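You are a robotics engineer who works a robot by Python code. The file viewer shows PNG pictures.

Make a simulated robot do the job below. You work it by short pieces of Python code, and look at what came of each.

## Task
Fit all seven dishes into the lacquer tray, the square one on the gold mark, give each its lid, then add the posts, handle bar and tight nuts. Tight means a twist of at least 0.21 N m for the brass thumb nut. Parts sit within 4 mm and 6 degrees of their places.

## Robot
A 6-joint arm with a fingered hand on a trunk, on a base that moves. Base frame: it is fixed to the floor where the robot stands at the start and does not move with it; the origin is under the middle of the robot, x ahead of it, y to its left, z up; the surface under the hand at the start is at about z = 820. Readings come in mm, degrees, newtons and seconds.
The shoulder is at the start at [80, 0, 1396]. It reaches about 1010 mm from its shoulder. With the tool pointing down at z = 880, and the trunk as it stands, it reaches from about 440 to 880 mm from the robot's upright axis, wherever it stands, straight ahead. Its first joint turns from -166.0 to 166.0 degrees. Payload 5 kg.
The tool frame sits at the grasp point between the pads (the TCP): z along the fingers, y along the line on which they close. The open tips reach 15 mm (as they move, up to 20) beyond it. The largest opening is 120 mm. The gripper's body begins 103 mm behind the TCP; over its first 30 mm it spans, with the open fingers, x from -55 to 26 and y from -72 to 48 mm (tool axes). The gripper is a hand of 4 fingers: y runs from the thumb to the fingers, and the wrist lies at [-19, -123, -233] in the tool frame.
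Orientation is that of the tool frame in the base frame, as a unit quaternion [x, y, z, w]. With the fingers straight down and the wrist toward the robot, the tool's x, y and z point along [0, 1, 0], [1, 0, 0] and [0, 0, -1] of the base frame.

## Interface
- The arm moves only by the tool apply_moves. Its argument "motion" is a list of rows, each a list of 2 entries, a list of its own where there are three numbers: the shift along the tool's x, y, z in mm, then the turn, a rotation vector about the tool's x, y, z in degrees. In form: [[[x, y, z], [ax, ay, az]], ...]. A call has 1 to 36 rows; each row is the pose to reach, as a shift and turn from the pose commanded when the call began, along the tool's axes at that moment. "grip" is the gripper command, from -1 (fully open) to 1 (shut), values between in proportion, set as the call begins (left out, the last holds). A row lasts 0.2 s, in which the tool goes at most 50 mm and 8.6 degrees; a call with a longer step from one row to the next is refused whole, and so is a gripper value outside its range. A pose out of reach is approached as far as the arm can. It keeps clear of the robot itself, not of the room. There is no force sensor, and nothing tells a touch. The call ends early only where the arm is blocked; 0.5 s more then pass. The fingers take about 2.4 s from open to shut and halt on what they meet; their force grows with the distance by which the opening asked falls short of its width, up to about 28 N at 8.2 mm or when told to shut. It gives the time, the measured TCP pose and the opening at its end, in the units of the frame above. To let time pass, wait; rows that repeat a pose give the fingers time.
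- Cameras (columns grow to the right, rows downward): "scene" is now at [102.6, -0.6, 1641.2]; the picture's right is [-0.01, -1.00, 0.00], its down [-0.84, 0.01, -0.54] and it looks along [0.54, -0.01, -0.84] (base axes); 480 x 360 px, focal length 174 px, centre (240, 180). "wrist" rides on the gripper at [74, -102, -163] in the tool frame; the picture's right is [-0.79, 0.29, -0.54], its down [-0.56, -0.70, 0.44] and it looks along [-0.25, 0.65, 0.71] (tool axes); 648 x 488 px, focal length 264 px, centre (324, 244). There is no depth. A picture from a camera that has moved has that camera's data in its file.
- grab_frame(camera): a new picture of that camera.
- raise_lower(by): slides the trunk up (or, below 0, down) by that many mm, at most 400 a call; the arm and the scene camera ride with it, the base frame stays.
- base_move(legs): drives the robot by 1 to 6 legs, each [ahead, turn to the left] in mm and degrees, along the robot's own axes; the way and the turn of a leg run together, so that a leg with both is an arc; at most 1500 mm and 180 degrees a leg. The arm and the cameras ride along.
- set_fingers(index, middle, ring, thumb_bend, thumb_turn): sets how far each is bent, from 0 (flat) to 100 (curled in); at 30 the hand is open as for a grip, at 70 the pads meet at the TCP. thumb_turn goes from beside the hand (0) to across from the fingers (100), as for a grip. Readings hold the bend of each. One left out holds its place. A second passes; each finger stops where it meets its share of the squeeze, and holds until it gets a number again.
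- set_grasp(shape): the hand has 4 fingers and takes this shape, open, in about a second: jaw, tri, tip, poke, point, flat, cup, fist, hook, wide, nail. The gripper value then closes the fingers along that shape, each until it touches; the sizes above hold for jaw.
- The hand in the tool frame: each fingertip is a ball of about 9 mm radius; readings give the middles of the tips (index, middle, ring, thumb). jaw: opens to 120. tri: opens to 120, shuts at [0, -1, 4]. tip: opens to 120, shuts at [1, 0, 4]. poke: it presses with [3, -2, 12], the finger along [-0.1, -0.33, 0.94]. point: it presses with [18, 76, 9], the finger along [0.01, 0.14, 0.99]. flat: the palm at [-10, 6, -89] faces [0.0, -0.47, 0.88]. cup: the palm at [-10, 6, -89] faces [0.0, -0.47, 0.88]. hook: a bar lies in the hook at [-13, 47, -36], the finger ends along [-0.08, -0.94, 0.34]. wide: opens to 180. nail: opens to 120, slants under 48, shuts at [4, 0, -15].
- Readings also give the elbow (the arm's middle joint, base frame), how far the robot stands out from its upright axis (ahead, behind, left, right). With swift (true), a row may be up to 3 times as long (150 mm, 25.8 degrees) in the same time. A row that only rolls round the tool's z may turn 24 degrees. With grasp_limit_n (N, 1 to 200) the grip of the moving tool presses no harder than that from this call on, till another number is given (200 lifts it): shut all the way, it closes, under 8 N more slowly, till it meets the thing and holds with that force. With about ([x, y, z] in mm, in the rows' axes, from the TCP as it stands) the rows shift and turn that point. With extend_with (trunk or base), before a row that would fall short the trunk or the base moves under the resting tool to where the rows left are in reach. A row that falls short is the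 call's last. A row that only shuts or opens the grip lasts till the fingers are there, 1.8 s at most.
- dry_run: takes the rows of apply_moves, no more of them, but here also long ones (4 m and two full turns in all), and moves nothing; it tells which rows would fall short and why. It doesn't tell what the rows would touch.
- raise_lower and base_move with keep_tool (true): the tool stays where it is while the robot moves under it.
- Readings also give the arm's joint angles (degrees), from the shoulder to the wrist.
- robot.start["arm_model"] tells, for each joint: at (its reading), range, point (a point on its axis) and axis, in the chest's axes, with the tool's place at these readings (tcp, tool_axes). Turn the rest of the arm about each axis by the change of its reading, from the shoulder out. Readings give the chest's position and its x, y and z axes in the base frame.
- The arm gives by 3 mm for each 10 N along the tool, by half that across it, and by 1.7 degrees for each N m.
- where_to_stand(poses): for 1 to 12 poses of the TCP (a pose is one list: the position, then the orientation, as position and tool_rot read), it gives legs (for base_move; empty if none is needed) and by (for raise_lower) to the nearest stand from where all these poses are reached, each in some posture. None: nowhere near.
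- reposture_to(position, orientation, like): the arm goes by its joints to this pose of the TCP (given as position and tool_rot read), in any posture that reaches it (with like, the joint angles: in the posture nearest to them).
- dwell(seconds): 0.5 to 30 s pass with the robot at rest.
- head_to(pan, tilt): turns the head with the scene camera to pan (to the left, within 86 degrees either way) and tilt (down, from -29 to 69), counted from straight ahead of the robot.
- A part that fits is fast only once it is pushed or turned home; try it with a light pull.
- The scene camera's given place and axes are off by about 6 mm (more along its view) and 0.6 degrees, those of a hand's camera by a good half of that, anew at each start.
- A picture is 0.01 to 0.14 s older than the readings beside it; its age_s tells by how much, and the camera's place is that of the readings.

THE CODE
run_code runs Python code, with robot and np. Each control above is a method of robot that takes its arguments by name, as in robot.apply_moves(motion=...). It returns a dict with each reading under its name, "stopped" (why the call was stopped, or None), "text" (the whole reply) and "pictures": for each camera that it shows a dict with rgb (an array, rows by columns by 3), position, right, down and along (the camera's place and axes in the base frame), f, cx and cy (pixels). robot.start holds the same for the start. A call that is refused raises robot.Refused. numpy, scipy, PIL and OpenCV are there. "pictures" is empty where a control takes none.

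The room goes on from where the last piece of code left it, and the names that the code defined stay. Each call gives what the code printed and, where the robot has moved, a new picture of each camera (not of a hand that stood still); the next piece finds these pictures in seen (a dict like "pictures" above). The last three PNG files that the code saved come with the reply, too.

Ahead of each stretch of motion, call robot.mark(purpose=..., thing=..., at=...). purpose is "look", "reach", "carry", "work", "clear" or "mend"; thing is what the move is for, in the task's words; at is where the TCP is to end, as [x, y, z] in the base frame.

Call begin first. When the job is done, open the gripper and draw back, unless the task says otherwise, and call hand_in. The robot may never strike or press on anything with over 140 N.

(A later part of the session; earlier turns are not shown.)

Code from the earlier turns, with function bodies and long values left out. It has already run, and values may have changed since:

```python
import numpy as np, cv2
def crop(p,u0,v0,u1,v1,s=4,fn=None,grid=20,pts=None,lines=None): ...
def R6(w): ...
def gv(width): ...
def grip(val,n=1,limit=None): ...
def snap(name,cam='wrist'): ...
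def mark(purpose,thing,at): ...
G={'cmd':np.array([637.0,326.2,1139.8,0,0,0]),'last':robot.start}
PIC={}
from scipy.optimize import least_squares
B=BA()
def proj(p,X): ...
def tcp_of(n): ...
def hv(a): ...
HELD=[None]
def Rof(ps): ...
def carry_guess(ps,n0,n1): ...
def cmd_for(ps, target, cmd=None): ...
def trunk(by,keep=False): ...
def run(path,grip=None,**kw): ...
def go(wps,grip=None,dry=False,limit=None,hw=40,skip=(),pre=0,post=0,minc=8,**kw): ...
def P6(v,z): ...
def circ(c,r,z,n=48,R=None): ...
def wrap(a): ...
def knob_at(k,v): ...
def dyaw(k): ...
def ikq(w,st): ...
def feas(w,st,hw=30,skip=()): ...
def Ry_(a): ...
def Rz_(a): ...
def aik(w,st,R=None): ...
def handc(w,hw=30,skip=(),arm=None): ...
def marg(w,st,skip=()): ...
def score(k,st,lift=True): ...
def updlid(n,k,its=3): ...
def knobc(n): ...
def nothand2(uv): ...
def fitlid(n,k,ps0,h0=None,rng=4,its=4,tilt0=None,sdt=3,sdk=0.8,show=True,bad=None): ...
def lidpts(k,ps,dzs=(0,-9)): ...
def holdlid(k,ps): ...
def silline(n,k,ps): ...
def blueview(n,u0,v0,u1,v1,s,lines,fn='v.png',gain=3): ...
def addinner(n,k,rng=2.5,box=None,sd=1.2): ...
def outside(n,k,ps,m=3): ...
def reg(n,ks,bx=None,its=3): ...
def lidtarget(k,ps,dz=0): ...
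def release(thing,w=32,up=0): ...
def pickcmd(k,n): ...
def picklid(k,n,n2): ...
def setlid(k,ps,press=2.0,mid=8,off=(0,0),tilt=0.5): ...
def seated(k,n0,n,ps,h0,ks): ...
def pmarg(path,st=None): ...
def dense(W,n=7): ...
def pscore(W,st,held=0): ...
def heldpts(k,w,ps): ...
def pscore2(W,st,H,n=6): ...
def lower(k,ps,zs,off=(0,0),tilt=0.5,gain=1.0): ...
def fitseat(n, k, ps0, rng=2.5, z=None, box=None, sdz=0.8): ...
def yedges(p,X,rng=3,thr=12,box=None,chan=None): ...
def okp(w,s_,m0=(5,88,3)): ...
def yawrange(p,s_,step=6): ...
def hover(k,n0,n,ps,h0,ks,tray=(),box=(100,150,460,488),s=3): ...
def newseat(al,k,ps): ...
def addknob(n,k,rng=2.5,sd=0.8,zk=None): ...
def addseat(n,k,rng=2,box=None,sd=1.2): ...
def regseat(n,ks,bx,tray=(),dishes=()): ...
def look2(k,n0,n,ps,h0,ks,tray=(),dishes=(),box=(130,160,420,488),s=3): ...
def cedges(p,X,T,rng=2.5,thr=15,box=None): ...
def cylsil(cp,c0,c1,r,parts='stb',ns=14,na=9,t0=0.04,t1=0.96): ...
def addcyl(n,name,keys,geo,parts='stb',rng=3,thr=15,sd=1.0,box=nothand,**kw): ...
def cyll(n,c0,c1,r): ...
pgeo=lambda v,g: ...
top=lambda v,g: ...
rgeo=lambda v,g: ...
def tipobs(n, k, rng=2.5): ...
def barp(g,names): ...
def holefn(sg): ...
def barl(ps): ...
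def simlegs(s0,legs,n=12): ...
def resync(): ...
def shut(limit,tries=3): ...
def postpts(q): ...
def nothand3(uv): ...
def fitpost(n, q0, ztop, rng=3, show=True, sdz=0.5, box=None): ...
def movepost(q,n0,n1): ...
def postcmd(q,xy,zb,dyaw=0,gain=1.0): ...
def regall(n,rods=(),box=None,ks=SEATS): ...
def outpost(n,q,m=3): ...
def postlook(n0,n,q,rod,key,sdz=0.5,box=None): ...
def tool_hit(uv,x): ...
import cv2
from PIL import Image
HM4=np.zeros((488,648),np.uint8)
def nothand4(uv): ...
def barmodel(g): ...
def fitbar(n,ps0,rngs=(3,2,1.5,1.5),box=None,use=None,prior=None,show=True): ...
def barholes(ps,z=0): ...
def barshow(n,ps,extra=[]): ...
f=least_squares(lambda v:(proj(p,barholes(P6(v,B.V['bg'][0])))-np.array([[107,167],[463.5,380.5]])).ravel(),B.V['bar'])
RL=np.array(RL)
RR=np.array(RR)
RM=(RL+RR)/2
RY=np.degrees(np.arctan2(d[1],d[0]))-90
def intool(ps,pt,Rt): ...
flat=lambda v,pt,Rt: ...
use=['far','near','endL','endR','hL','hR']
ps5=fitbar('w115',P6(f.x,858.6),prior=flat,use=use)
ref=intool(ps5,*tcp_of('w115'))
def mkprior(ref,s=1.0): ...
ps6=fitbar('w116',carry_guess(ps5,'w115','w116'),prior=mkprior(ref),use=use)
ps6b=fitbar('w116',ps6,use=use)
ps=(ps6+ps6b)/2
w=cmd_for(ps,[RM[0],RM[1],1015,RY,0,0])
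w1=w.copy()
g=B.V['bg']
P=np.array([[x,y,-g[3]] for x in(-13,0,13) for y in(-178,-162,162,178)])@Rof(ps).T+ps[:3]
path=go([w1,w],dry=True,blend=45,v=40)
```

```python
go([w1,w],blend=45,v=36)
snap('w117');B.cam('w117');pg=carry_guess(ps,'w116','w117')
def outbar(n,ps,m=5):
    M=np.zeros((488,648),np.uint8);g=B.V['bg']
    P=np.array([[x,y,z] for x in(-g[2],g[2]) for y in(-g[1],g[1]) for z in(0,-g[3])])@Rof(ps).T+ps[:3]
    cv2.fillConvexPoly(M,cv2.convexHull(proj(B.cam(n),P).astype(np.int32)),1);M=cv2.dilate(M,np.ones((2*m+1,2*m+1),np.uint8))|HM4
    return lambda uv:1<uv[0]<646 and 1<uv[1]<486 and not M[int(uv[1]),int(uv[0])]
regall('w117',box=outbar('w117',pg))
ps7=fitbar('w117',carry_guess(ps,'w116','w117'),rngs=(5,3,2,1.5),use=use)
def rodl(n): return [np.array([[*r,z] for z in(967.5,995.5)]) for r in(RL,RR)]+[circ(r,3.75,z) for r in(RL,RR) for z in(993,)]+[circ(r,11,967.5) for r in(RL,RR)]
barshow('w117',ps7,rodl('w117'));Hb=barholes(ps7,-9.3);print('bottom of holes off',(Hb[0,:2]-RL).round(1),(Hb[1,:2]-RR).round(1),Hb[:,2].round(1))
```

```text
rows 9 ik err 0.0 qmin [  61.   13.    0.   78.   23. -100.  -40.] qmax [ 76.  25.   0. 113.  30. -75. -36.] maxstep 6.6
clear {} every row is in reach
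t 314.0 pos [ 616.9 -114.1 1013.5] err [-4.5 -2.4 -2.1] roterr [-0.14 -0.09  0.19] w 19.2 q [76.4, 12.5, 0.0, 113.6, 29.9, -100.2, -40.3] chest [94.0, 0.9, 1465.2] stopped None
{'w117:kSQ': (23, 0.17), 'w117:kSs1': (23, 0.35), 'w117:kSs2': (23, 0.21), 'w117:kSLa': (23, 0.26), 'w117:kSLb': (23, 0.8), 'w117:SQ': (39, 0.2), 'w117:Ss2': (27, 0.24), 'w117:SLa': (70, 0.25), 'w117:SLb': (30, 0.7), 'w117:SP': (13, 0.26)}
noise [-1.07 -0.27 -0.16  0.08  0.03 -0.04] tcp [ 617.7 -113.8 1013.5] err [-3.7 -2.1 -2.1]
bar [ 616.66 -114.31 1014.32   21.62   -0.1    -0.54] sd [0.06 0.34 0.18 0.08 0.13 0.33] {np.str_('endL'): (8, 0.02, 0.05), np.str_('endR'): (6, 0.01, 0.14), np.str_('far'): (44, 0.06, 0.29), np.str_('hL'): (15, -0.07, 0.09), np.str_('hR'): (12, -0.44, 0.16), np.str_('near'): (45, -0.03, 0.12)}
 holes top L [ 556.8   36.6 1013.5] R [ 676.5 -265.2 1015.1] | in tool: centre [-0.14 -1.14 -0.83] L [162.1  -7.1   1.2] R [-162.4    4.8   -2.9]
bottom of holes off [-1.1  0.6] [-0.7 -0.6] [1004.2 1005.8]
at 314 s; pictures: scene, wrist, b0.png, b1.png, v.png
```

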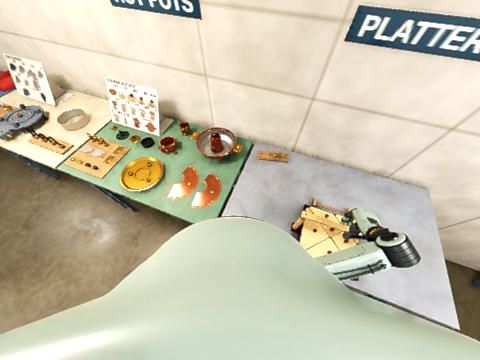

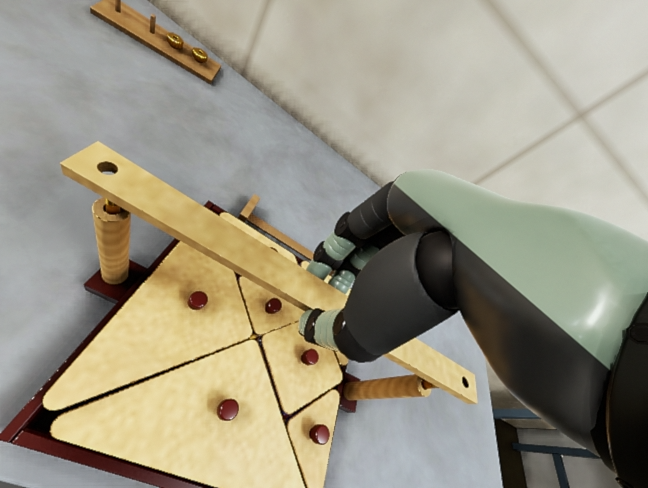

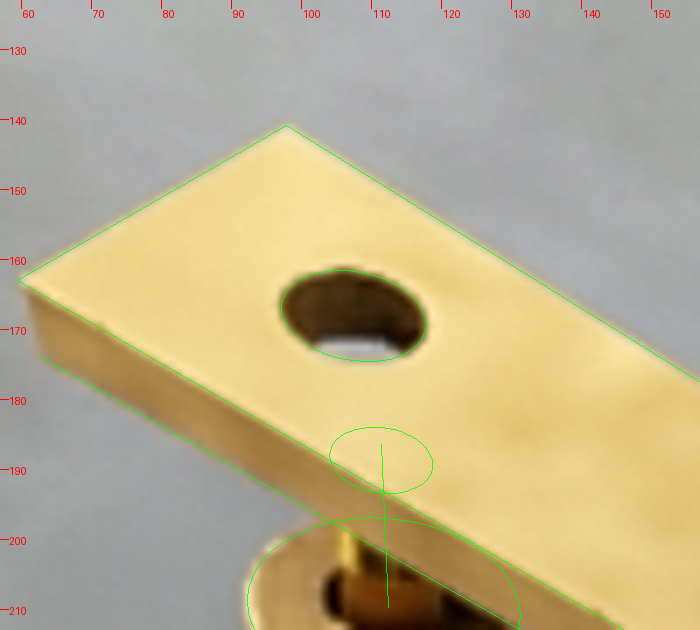

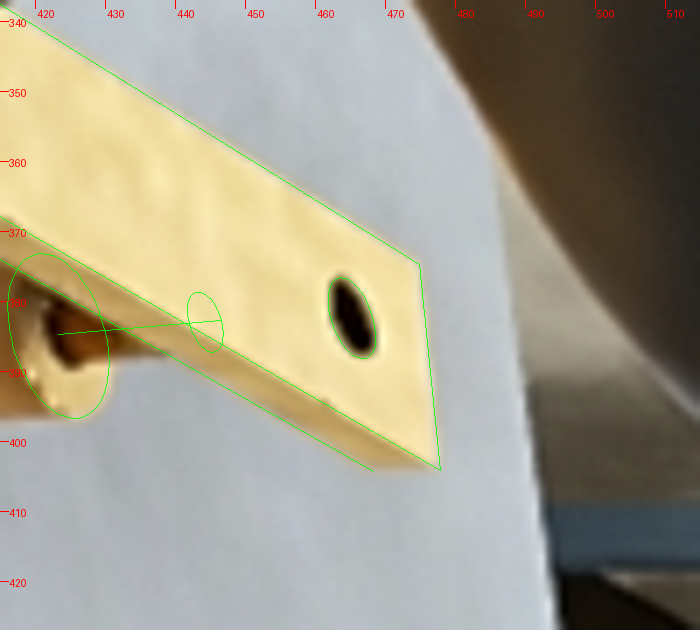

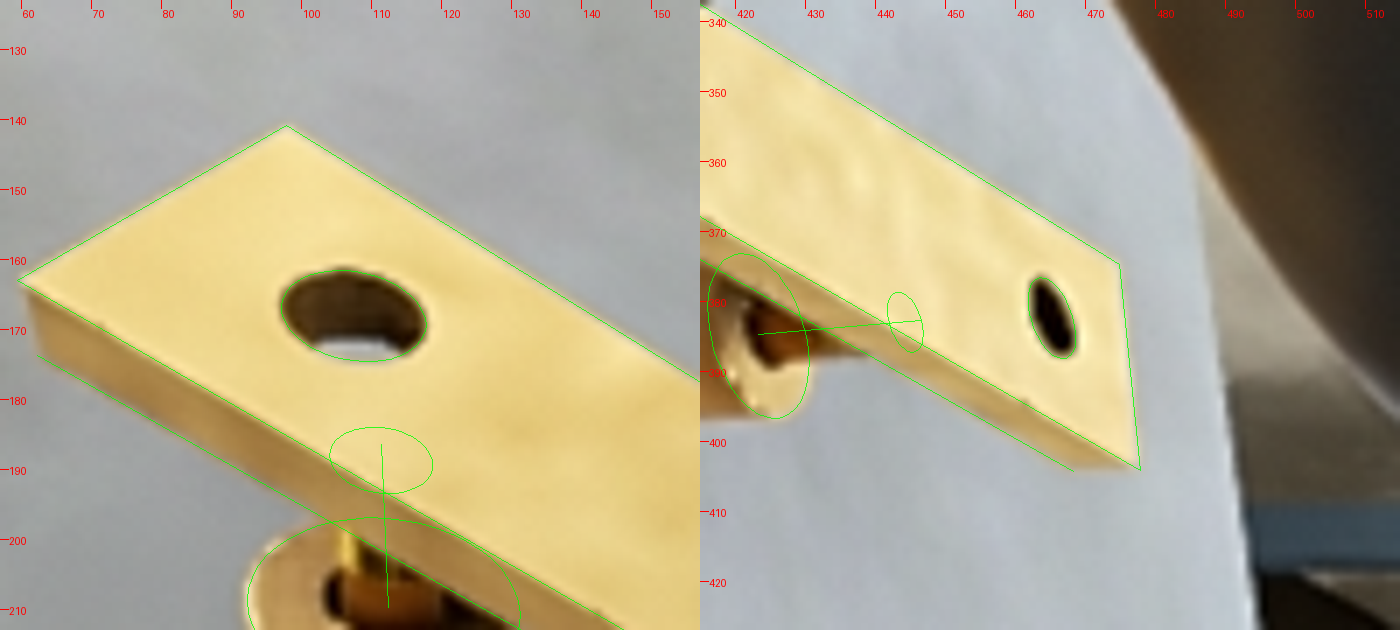

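```python
mark('carry','handle bar',[RM[0],RM[1],976])
w=cmd_for(ps7,[RM[0],RM[1],1007.5,RY,0,0]);print(w-G['cmd'])
run(np.array([(G['cmd']+w)/2,w]))
def barlook(n0,n,ps,**k):
    snap(n);B.cam(n);pg=carry_guess(ps,n0,n);regall(n,box=outbar(n,pg))
    q=fitbar(n,carry_guess(ps,n0,n),rngs=(4,2.5,2,1.5),use=k.get('use',use));barshow(n,q,rodl(n));Hb=barholes(q,-9.3)
    print('bottom of holes off',(Hb[0,:2]-RL).round(1),(Hb[1,:2]-RR).round(1),Hb[:,2].round(1));return q
def barshow(n,ps,extra=[]):
    p=B.cam(n);L=barl(ps)+extra;H=proj(p,barholes(ps));ims=[]
    for i,(u,v) in enumerate(H):
        u=int(np.clip(u-(0,12)[i],50,598));v=int(np.clip(v+(12,0)[i],45,443));crop(p,u-50,v-45,u+50,v+45,7,'v.png',grid=10,lines=L);ims.append(Image.open('v.png').copy())
    W=Image.new('RGB',(sum(i.width for i in ims),ims[0].height));W.paste(ims[0],(0,0));W.paste(ims[1],(ims[0].width,0));W.save('v.png')
ps8=barlook('w117','w118',ps7)
```

```text
[ 0.99912441  0.00771072 -6.86353104 -0.00288079 -0.47594217  0.26950922]
t 314.9 pos [ 618.8 -113.9 1006.8] err [-3.6 -2.2 -1.9] roterr [-0.06  0.22  0.2 ] w 18.4 q [76.1, 12.7, 0.0, 112.3, 29.3, -99.8, -40.5] chest [94.2, 0.9, 1465.2] stopped None
{'w118:kSQ': (23, 0.2), 'w118:kSs1': (23, 0.38), 'w118:kSs2': (23, 0.21), 'w118:kSLa': (23, 0.63), 'w118:kSLb': (23, 0.72), 'w118:kSP': (13, 0.31), 'w118:SQ': (37, 0.24), 'w118:Ss2': (27, 0.24), 'w118:SLa': (66, 0.23), 'w118:SLb': (33, 0.7), 'w118:SP': (34, 0.14)}
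noise [-0.62  0.13  0.05  0.09  0.09 -0.12] tcp [ 619.2 -114.4 1006.3] err [-3.2 -2.8 -2.5]
bar [ 618.05 -114.89 1006.81   20.49    0.73    0.24] sd [0.06 0.35 0.18 0.09 0.12 0.33] {np.str_('endL'): (8, -0.01, 0.06), np.str_('endR'): (6, 0.02, 0.15), np.str_('far'): (46, 0.02, 0.18), np.str_('hL'): (16, -0.1, 0.12), np.str_('hR'): (12, -0.39, 0.16), np.str_('near'): (46, -0.04, 0.12)}
 holes top L [ 561.2   37.2 1009. ] R [ 674.9 -267.  1004.6] | in tool: centre [-0.08 -1.2  -0.54] L [162.3  -3.9  -0.4] R [-162.4    1.5   -0.7]
bottom of holes off [3.1 1.3] [-2.4 -2.2] [999.7 995.3]
at 315 s; pictures: scene, wrist, v.png
```

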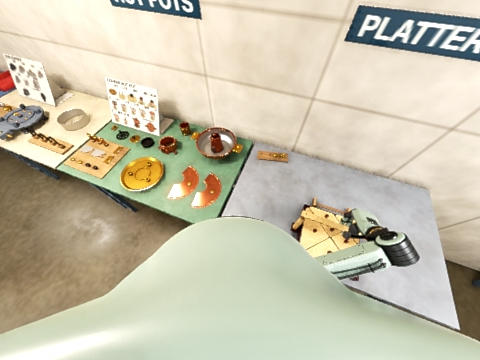

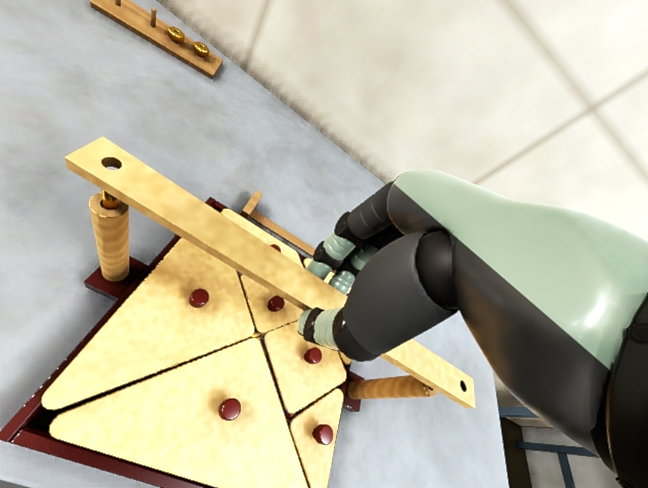

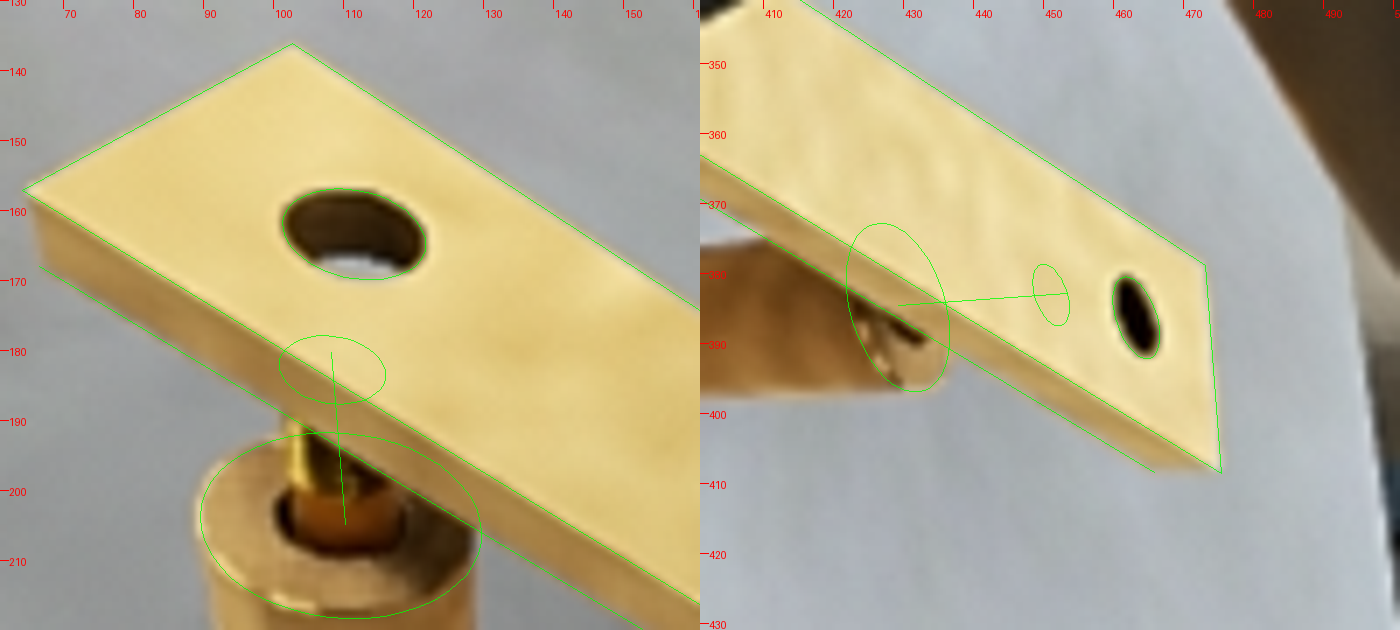

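```python
for n in ['w115','w116','w117','w118']:
    r=PIC[n]['read'];print(n,r['width'],r['fingertips'],r['bend'])
ps8b=barlook('w118','w119',ps8)
print(PIC['w119']['read']['fingertips'])
```

```text
w115 20.3 [[12.0, 17.2, 5.4], [-10.4, 19.5, 4.3], [-32.8, -7.7, -70.4], [-0.5, -20.9, 3.0]] [64.0, 64.0, 97.0, 62.0, 100.0]
w116 19.2 [[12.0, 17.2, 5.4], [-10.4, 19.5, 4.3], [-32.9, -5.1, -76.6], [0.2, -21.8, 3.2]] [64.0, 64.0, 100.0, 62.0, 100.0]
w117 19.2 [[12.0, 17.2, 5.4], [-10.4, 19.5, 4.3], [-32.9, -5.1, -76.6], [0.2, -21.8, 3.2]] [64.0, 64.0, 100.0, 62.0, 100.0]
w118 18.4 [[12.0, 17.2, 5.4], [-10.7, 17.6, 4.3], [-32.9, -5.1, -76.6], [1.0, -22.3, 4.5]] [64.0, 64.0, 100.0, 63.0, 100.0]
{'w119:kSQ': (23, 0.2), 'w119:kSs1': (23, 0.37), 'w119:kSs2': (23, 0.21), 'w119:kSLa': (23, 0.62), 'w119:kSLb': (23, 0.71), 'w119:kSP': (13, 0.31), 'w119:SQ': (36, 0.22), 'w119:Ss2': (27, 0.23), 'w119:SLa': (66, 0.23), 'w119:SLb': (35, 0.63), 'w119:SP': (32, 0.13)}
noise [-0.59  0.14  0.03  0.09  0.09 -0.12] tcp [ 619.1 -114.4 1006.3] err [-3.2 -2.8 -2.4]
bar [ 618.05 -114.87 1006.79   20.49    0.73    0.2 ] sd [0.06 0.35 0.18 0.09 0.13 0.33] {np.str_('endL'): (8, -0.01, 0.07), np.str_('endR'): (6, 0.02, 0.14), np.str_('far'): (46, 0.02, 0.17), np.str_('hL'): (16, -0.1, 0.11), np.str_('hR'): (12, -0.39, 0.16), np.str_('near'): (46, -0.04, 0.11)}
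 holes top L [ 561.2   37.2 1008.9] R [ 674.9 -266.9 1004.6] | in tool: centre [-0.05 -1.18 -0.5 ] L [162.3  -3.9  -0.3] R [-162.4    1.5   -0.7]
bottom of holes off [3.1 1.3] [-2.4 -2.2] [999.6 995.3]
[[12.0, 17.2, 5.4], [-10.7, 17.6, 4.3], [-32.9, -5.1, -76.6], [1.0, -22.3, 4.5]]
at 315 s; pictures: v.png
```

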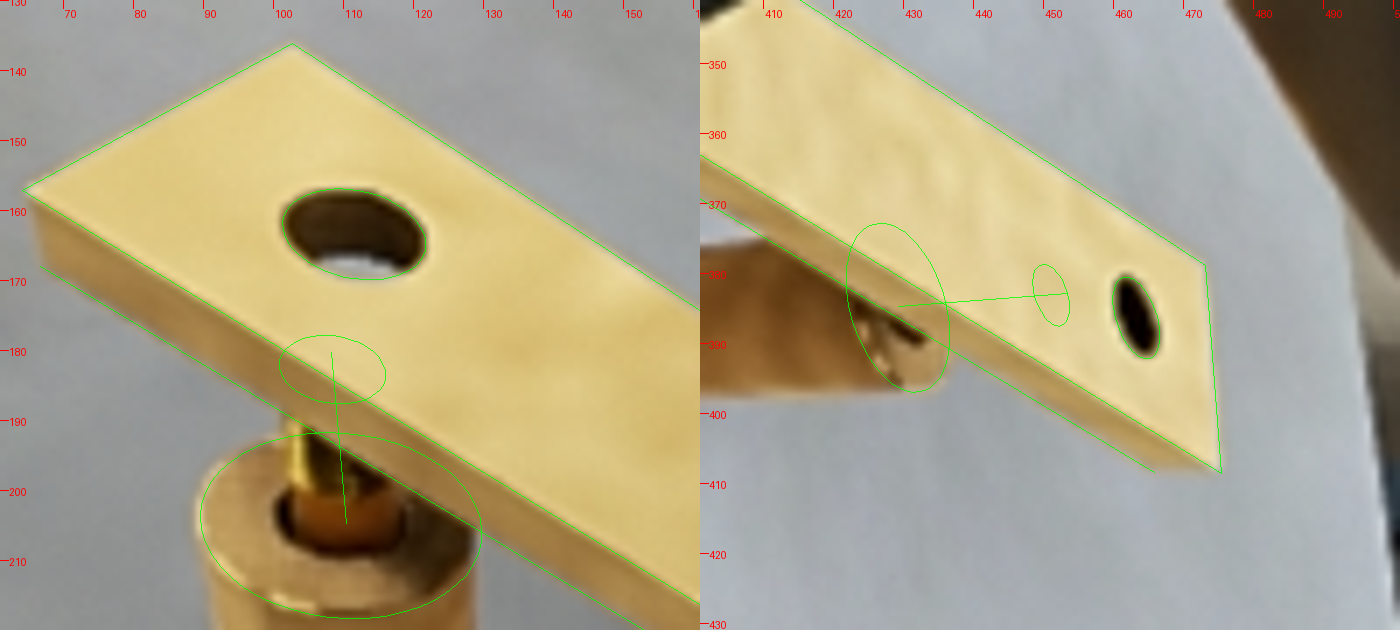

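```python
w=cmd_for(ps8b,[RM[0],RM[1],1007.2,RY,0,0]);print(w-G['cmd'])
run(np.array([(G['cmd']+w)/2,w]))
ps9=barlook('w119','w120',ps8b);print(G['last']['fingertips'])
```

```text
[-0.4801398   0.67504952  0.38766393  1.12793033 -0.05035386 -0.75863099]
t 315.5 pos [ 618.9 -114.  1005.2] err [-3.  -3.  -3.9] roterr [ 0.06 -0.25 -0.11] w 18.4 q [76.0, 12.4, 0.0, 112.8, 29.4, -99.6, -41.5] chest [94.0, 1.0, 1465.2] stopped None
{'w120:kSQ': (23, 0.21), 'w120:kSs1': (23, 0.34), 'w120:kSs2': (23, 0.24), 'w120:kSLa': (21, 0.82), 'w120:kSLb': (23, 0.73), 'w120:kSP': (13, 0.31), 'w120:SQ': (38, 0.19), 'w120:Ss2': (27, 0.21), 'w120:SLa': (70, 0.25), 'w120:SLb': (34, 0.58), 'w120:SP': (32, 0.13)}
noise [-0.77 -0.24  0.06  0.13  0.06 -0.01] tcp [ 618.3 -113.7 1006.6] err [-3.6 -2.7 -2.5]
bar [ 617.26 -114.06 1007.11   21.35    0.14   -0.42] sd [0.06 0.35 0.18 0.08 0.13 0.32] {np.str_('endL'): (8, 0.01, 0.04), np.str_('endR'): (6, 0.02, 0.14), np.str_('far'): (45, 0.03, 0.21), np.str_('hL'): (16, -0.1, 0.13), np.str_('hR'): (12, -0.4, 0.17), np.str_('near'): (46, -0.03, 0.12)}
 holes top L [ 558.1   37.2 1007. ] R [ 676.4 -265.3 1007.2] | in tool: centre [-0.   -1.16 -0.47] L [162.3  -3.8  -0.1] R [-162.3    1.5   -0.8]
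bottom of holes off [0.1 1.2] [-0.8 -0.6] [997.7 997.9]
[[12.0, 17.2, 5.4], [-10.7, 17.6, 4.3], [-32.9, -5.1, -76.6], [1.0, -22.3, 4.5]]
at 316 s; pictures: scene, wrist, v.png
```

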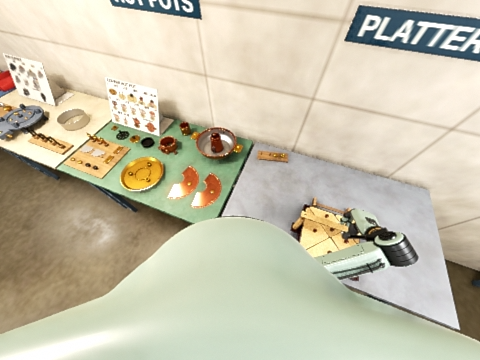

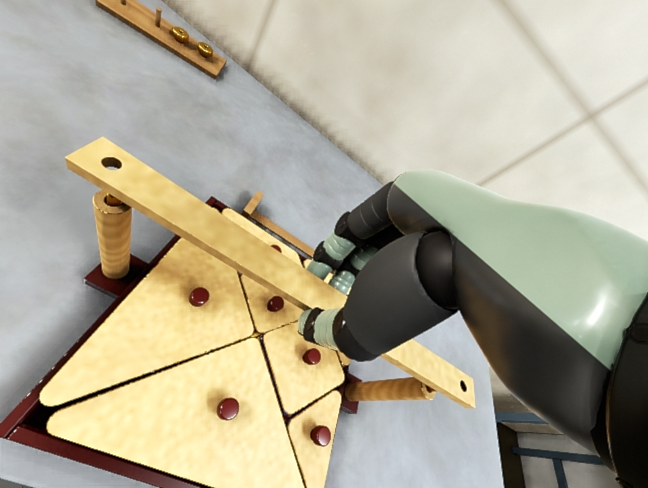

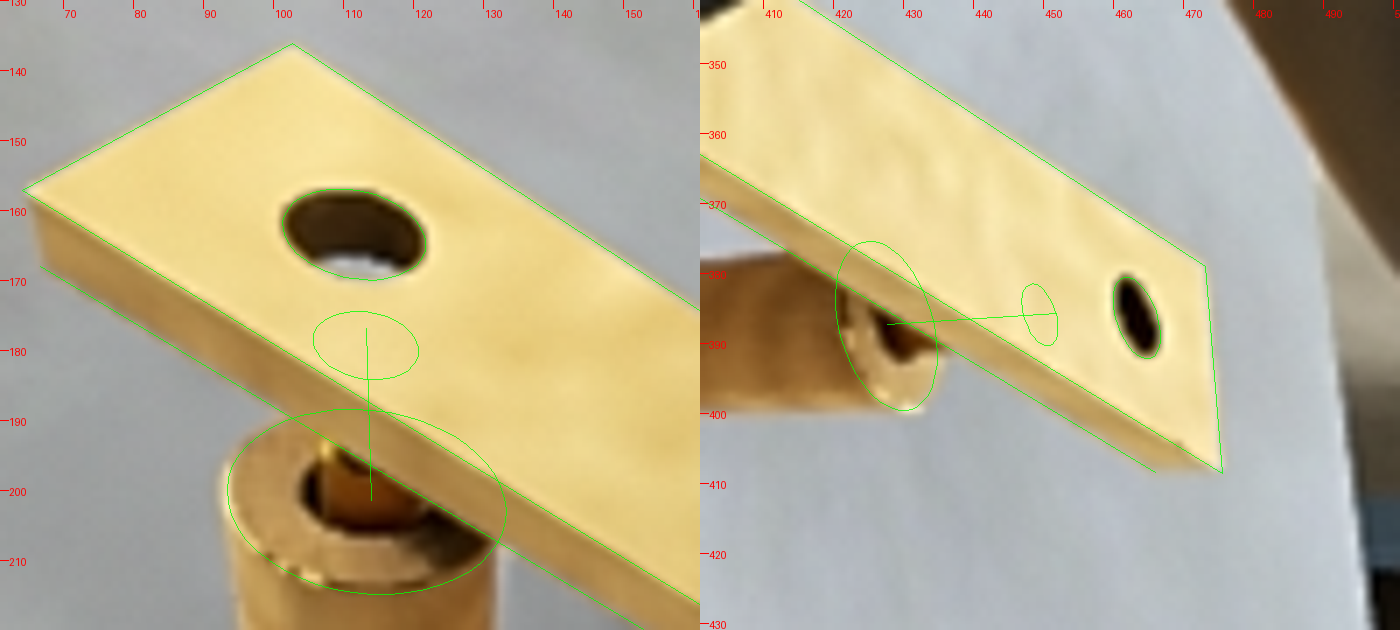

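```python
trunk(-10)
ps10=barlook('w120','w121',ps9);print(G['last']['fingertips'])
```

```text
t 316.2 pos [ 617.9 -113.8  997.9] err [-4.  -2.8 -0.8] roterr [ 0.06 -0.25 -0.11] w 18.3 q [76.0, 12.4, 0.0, 112.9, 29.4, -99.7, -41.4] chest [95.1, 0.4, 1454.8] stopped None
{'w121:kSQ': (23, 0.19), 'w121:kSs1': (13, 0.33), 'w121:kSs2': (23, 0.16), 'w121:kSLa': (23, 0.61), 'w121:kSLb': (24, 0.69), 'w121:kSP': (17, 0.37), 'w121:SQ': (39, 0.27), 'w121:Ss2': (26, 0.21), 'w121:SLa': (66, 0.22), 'w121:SLb': (33, 0.54), 'w121:SP': (36, 0.16)}
noise [-0.35  0.01  0.07  0.11  0.13 -0.15] tcp [ 618.2 -113.5  996.9] err [-3.7 -2.5 -1.8]
bar [ 617.19 -113.92  997.29   21.46    0.08   -0.48] sd [0.06 0.32 0.17 0.08 0.13 0.32] {np.str_('endL'): (8, -0.0, 0.06), np.str_('endR'): (6, 0.04, 0.11), np.str_('far'): (42, 0.02, 0.18), np.str_('hL'): (18, -0.08, 0.1), np.str_('hR'): (12, -0.37, 0.14), np.str_('near'): (46, -0.04, 0.1)}
 holes top L [557.8  37.2 997. ] R [ 676.6 -265.   997.6] | in tool: centre [-0.04 -1.13 -0.42] L [162.3  -4.2   0. ] R [-162.4    1.9   -0.8]
bottom of holes off [-0.2  1.2] [-0.5 -0.4] [987.7 988.3]
[[12.0, 17.2, 5.4], [-10.7, 17.6, 4.3], [-32.9, -5.1, -76.6], [1.0, -22.3, 4.5]]
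at 316 s; pictures: scene, wrist, v.png
```

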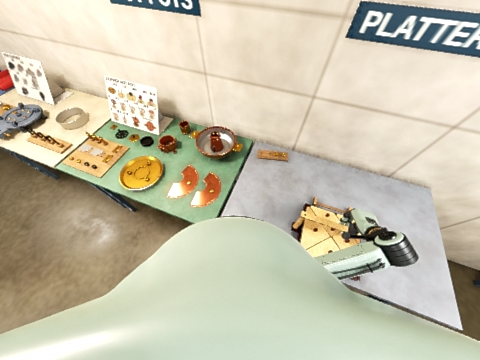

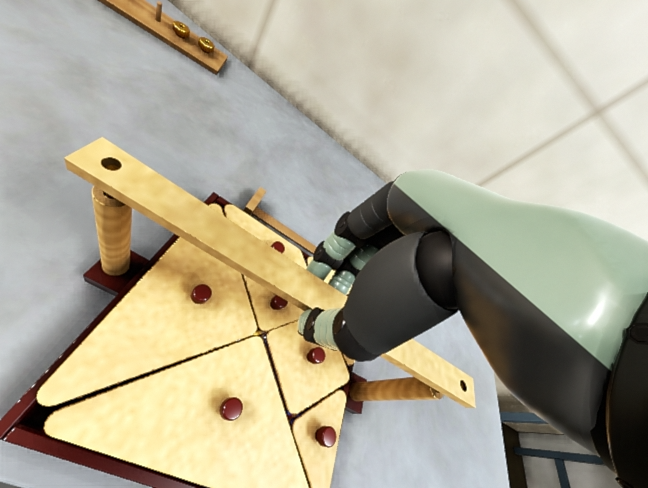

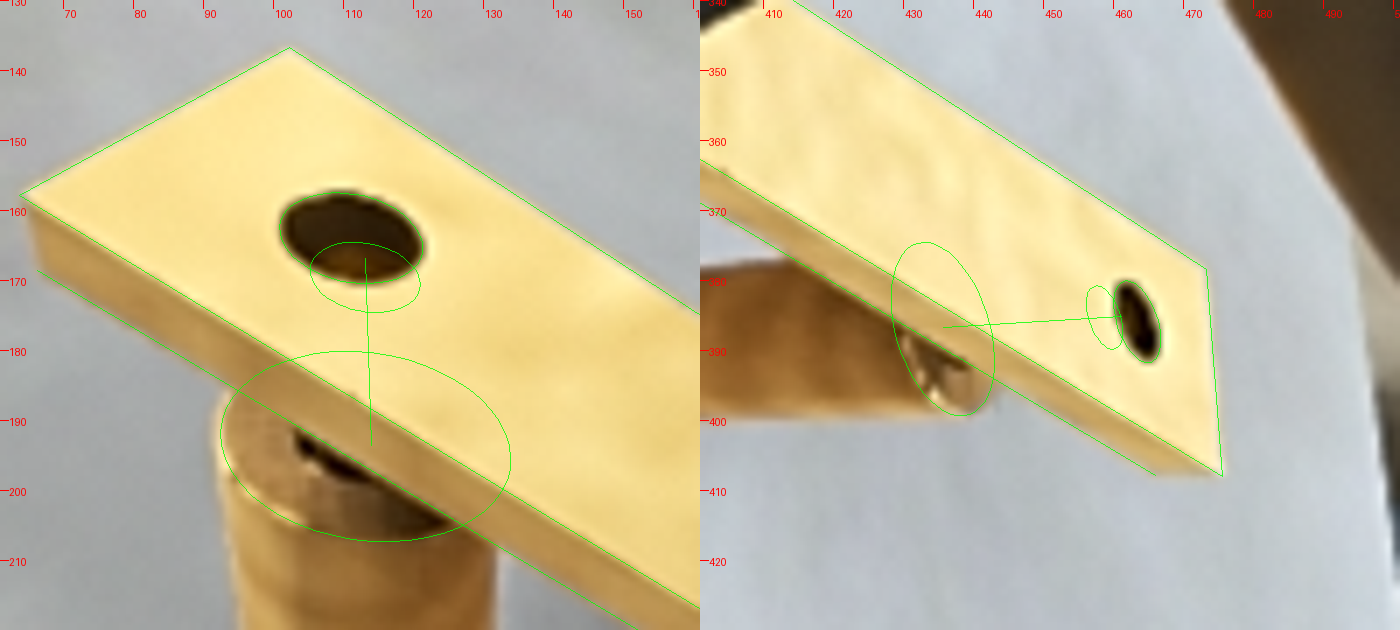

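```python
trunk(-23)
ps11=barlook('w121','w122',ps10);print(G['last']['fingertips'])
```

```text
t 317.2 pos [ 616.  -114.8  973.4] err [-5.9 -3.8 -1.2] roterr [ 0.19 -0.06 -0.2 ] w 15.1 q [76.1, 12.2, 0.0, 112.9, 29.3, -99.8, -41.5] chest [93.3, -0.2, 1430.7] stopped None
{'w122:kSs1': (13, 0.81), 'w122:kSs2': (23, 0.18), 'w122:kSLa': (23, 0.22), 'w122:kSLb': (24, 0.61), 'w122:kSP': (13, 0.34), 'w122:SQ': (32, 0.18), 'w122:Ss2': (26, 0.18), 'w122:SLa': (66, 0.23), 'w122:SLb': (30, 0.58), 'w122:SP': (32, 0.17)}
noise [-0.3   0.07  0.57  0.12  0.16 -0.08] tcp [ 615.8 -113.8  972.7] err [-6.1 -2.8 -1.9]
bar [ 614.99 -116.9   972.92   21.23   -0.72    5.01] sd [0.23 1.92 0.88 0.48 0.65 1.64] {np.str_('endL'): (2, 0.06, 0.34), np.str_('endR'): (2, 0.03, 0.28), np.str_('far'): (1, -0.58, 0.0), np.str_('hL'): (5, 0.18, 0.75), np.str_('hR'): (6, -0.31, 0.82), np.str_('near'): (8, 0.31, 0.78)}
 holes top L [556.3  34.5 976.2] R [ 673.6 -268.3  969.7] | in tool: centre [-2.62 -1.79 -0.18] L [159.7  -4.2  -3.3] R [-164.9    0.6    2.9]
bottom of holes off [-2.6 -1.7] [-4.4 -3.8] [966.9 960.4]
[[11.3, 10.5, 2.9], [-11.5, 9.2, 0.2], [-32.9, -5.1, -76.6], [0.9, -13.9, 1.9]]
at 317 s; pictures: scene, wrist, v.png
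```

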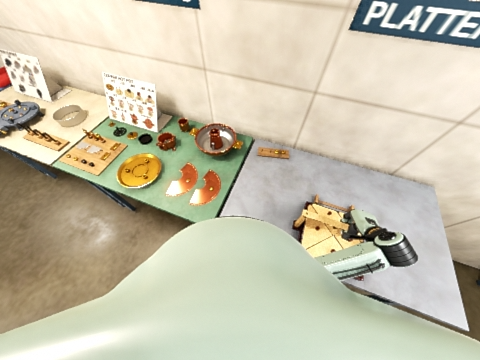

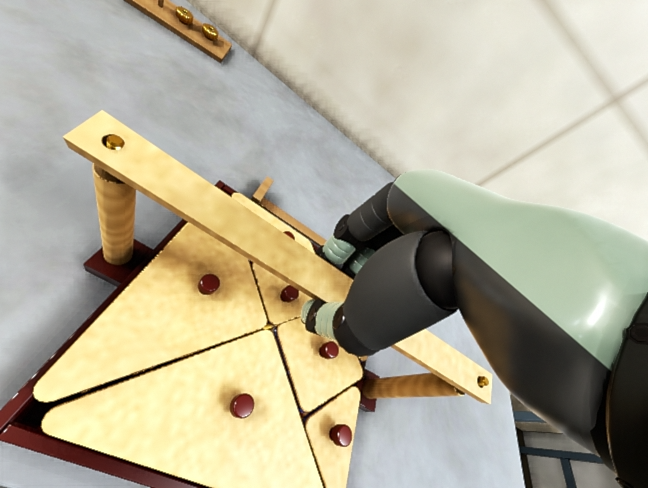

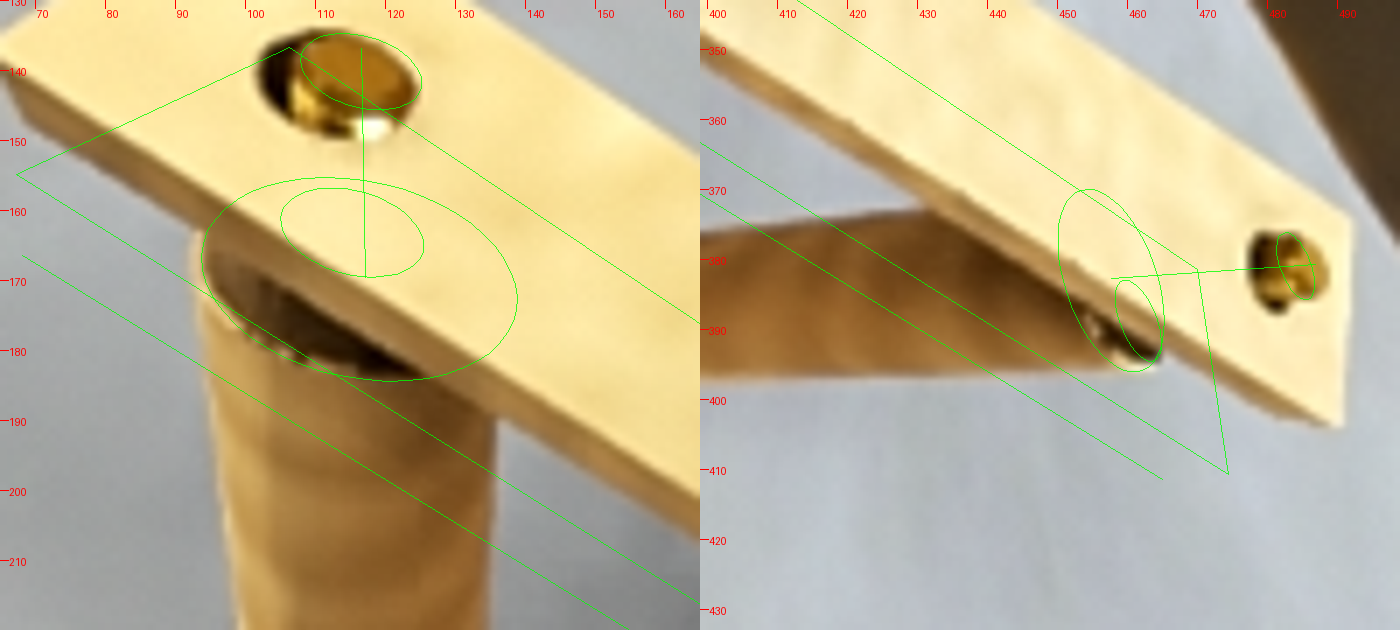

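```python
p=B.cam('w122')
crop(p,0,60,540,440,2.5,'v2.png')
g=B.V['bg']
cor=barp(g,['fl','nl','hl','fr','nr','hr']);px=np.array([[103,111],[64,138],[112.5,142],[492,374],[490.5,404],[480,381.5]])
f2=least_squares(lambda v:(proj(p,cor@Rof(v).T+v[:3])-px).ravel(),[*RM,990,RY,0,0]);print(f2.x.round(1),f2.fun.round(1))
ps11=fitbar('w122',f2.x,use=['far','near','endL','endR','nearb']);barshow('w122',ps11,rodl('w122'))
R=Rof(ps11);print('across axis',R[:,0].round(3),'along',R[:,1].round(3));Hb=barholes(ps11,-9.3);Ht=barholes(ps11);print(Hb[0,:2]-RL,Hb[1,:2]-RR,Ht[0,:2]-RL,Ht[1,:2]-RR)
```

```text
[ 616.9 -111.3  988.7   21.2    3.7  -11.4] [-0.2  0.2 -0.1 -0.5  0.3  0.4  0.4 -0.1 -0.3  0.2 -0.1 -0.2]
bar [ 616.59 -114.07  990.43   21.67    4.46  -10.59] sd [0.08 0.48 0.21 0.09 0.16 0.37] {np.str_('endL'): (8, -0.0, 0.04), np.str_('endR'): (4, 0.01, 0.15), np.str_('far'): (35, -0.0, 0.11), np.str_('near'): (47, 0.0, 0.1), np.str_('nearb'): (45, -0.04, 0.34)}
 holes top L [556.6  36.8 991.1] R [ 676.6 -264.9  989.8] | in tool: centre [ -0.51   0.7  -17.69] L [161.8  -3.2 -18.2] R [-162.8    4.6  -17.2]
across axis [0.911 0.362 0.199] along [-0.37   0.929  0.004]
[0.19210303 1.48489042] [1.10853322 0.40975875] [-1.51551678  0.76576352] [-0.59908659 -0.30936815]
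at 317 s; pictures: v2.png, v.png
```

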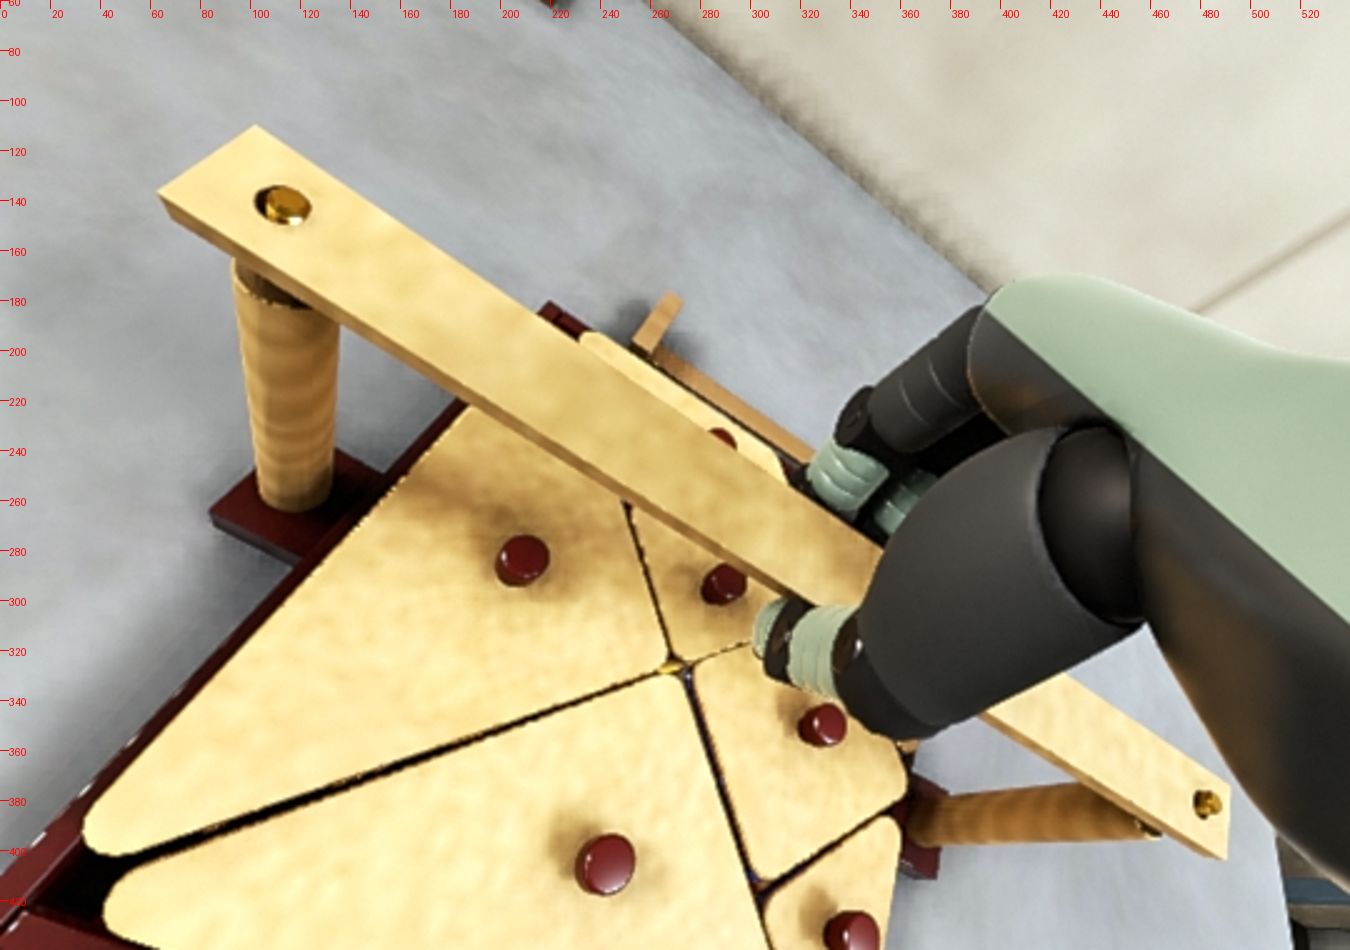

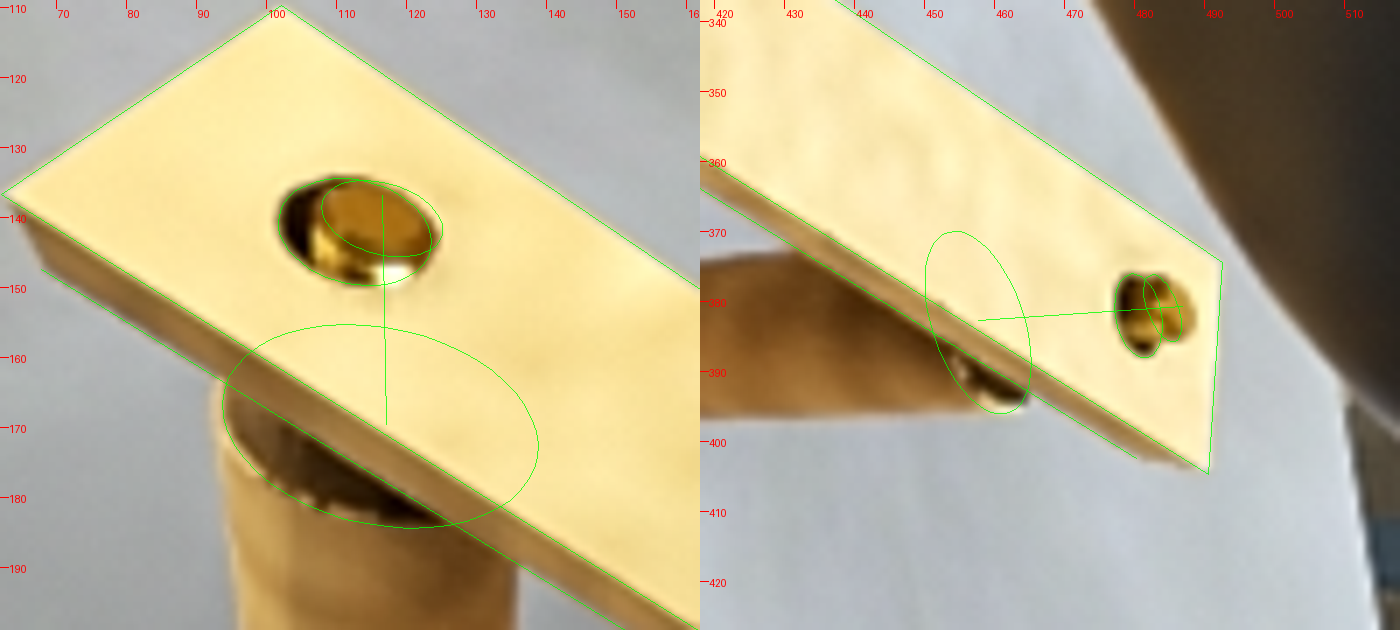

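```python
mark('mend','handle bar',[616,-114,973])
grip(1,n=1,limit=4);print(G['last']['fingertips'])
grip(gv(36),n=2);print(G['last']['fingertips'])
snap('w123');B.cam('w123');regall('w123',box=outbar('w123',np.r_[RM,984,RY,0,0],12))
crop(B.cam('w123'),0,60,540,440,2.5,'v2.png',lines=barl(np.r_[RM,976.8,RY,0,0]))
```

```text
t 317.9 pos [ 616.8 -113.6  972. ] err [-5.1 -2.6 -2.6] roterr [0.09 0.   0.21] w 13.3 q [76.1, 12.4, 0.0, 112.7, 29.6, -99.9, -41.8] chest [93.8, 0.3, 1430.9] stopped None
[[10.2, 12.0, 4.1], [-12.7, 12.8, 3.0], [-32.5, -5.1, -78.5], [1.9, -16.2, 3.5]]
t 319.6 pos [ 618.9 -113.6  974.8] err [-3.  -2.6  0.2] roterr [-0.    0.07  0.21] w 34.7 q [76.0, 12.6, 0.0, 112.6, 29.6, -99.9, -41.7] chest [94.1, -0.5, 1431.9] stopped None
[[12.2, 27.6, 5.0], [-10.8, 27.0, 5.5], [-32.6, -8.2, -65.5], [-0.4, -29.3, 4.3]]
{'w123:kSs2': (23, 0.23), 'w123:kSLa': (23, 0.28), 'w123:kSLb': (23, 0.74), 'w123:kSP': (23, 0.31), 'w123:SQ': (35, 0.2), 'w123:Ss2': (22, 0.16), 'w123:SLa': (65, 0.26), 'w123:SLb': (26, 0.58), 'w123:SP': (27, 0.16)}
noise [-1.42 -0.06  0.28  0.11  0.01 -0.  ] tcp [ 618.9 -113.2  974.1] err [-3.1 -2.3 -0.6]
at 320 s; pictures: scene, wrist, v2.png
```

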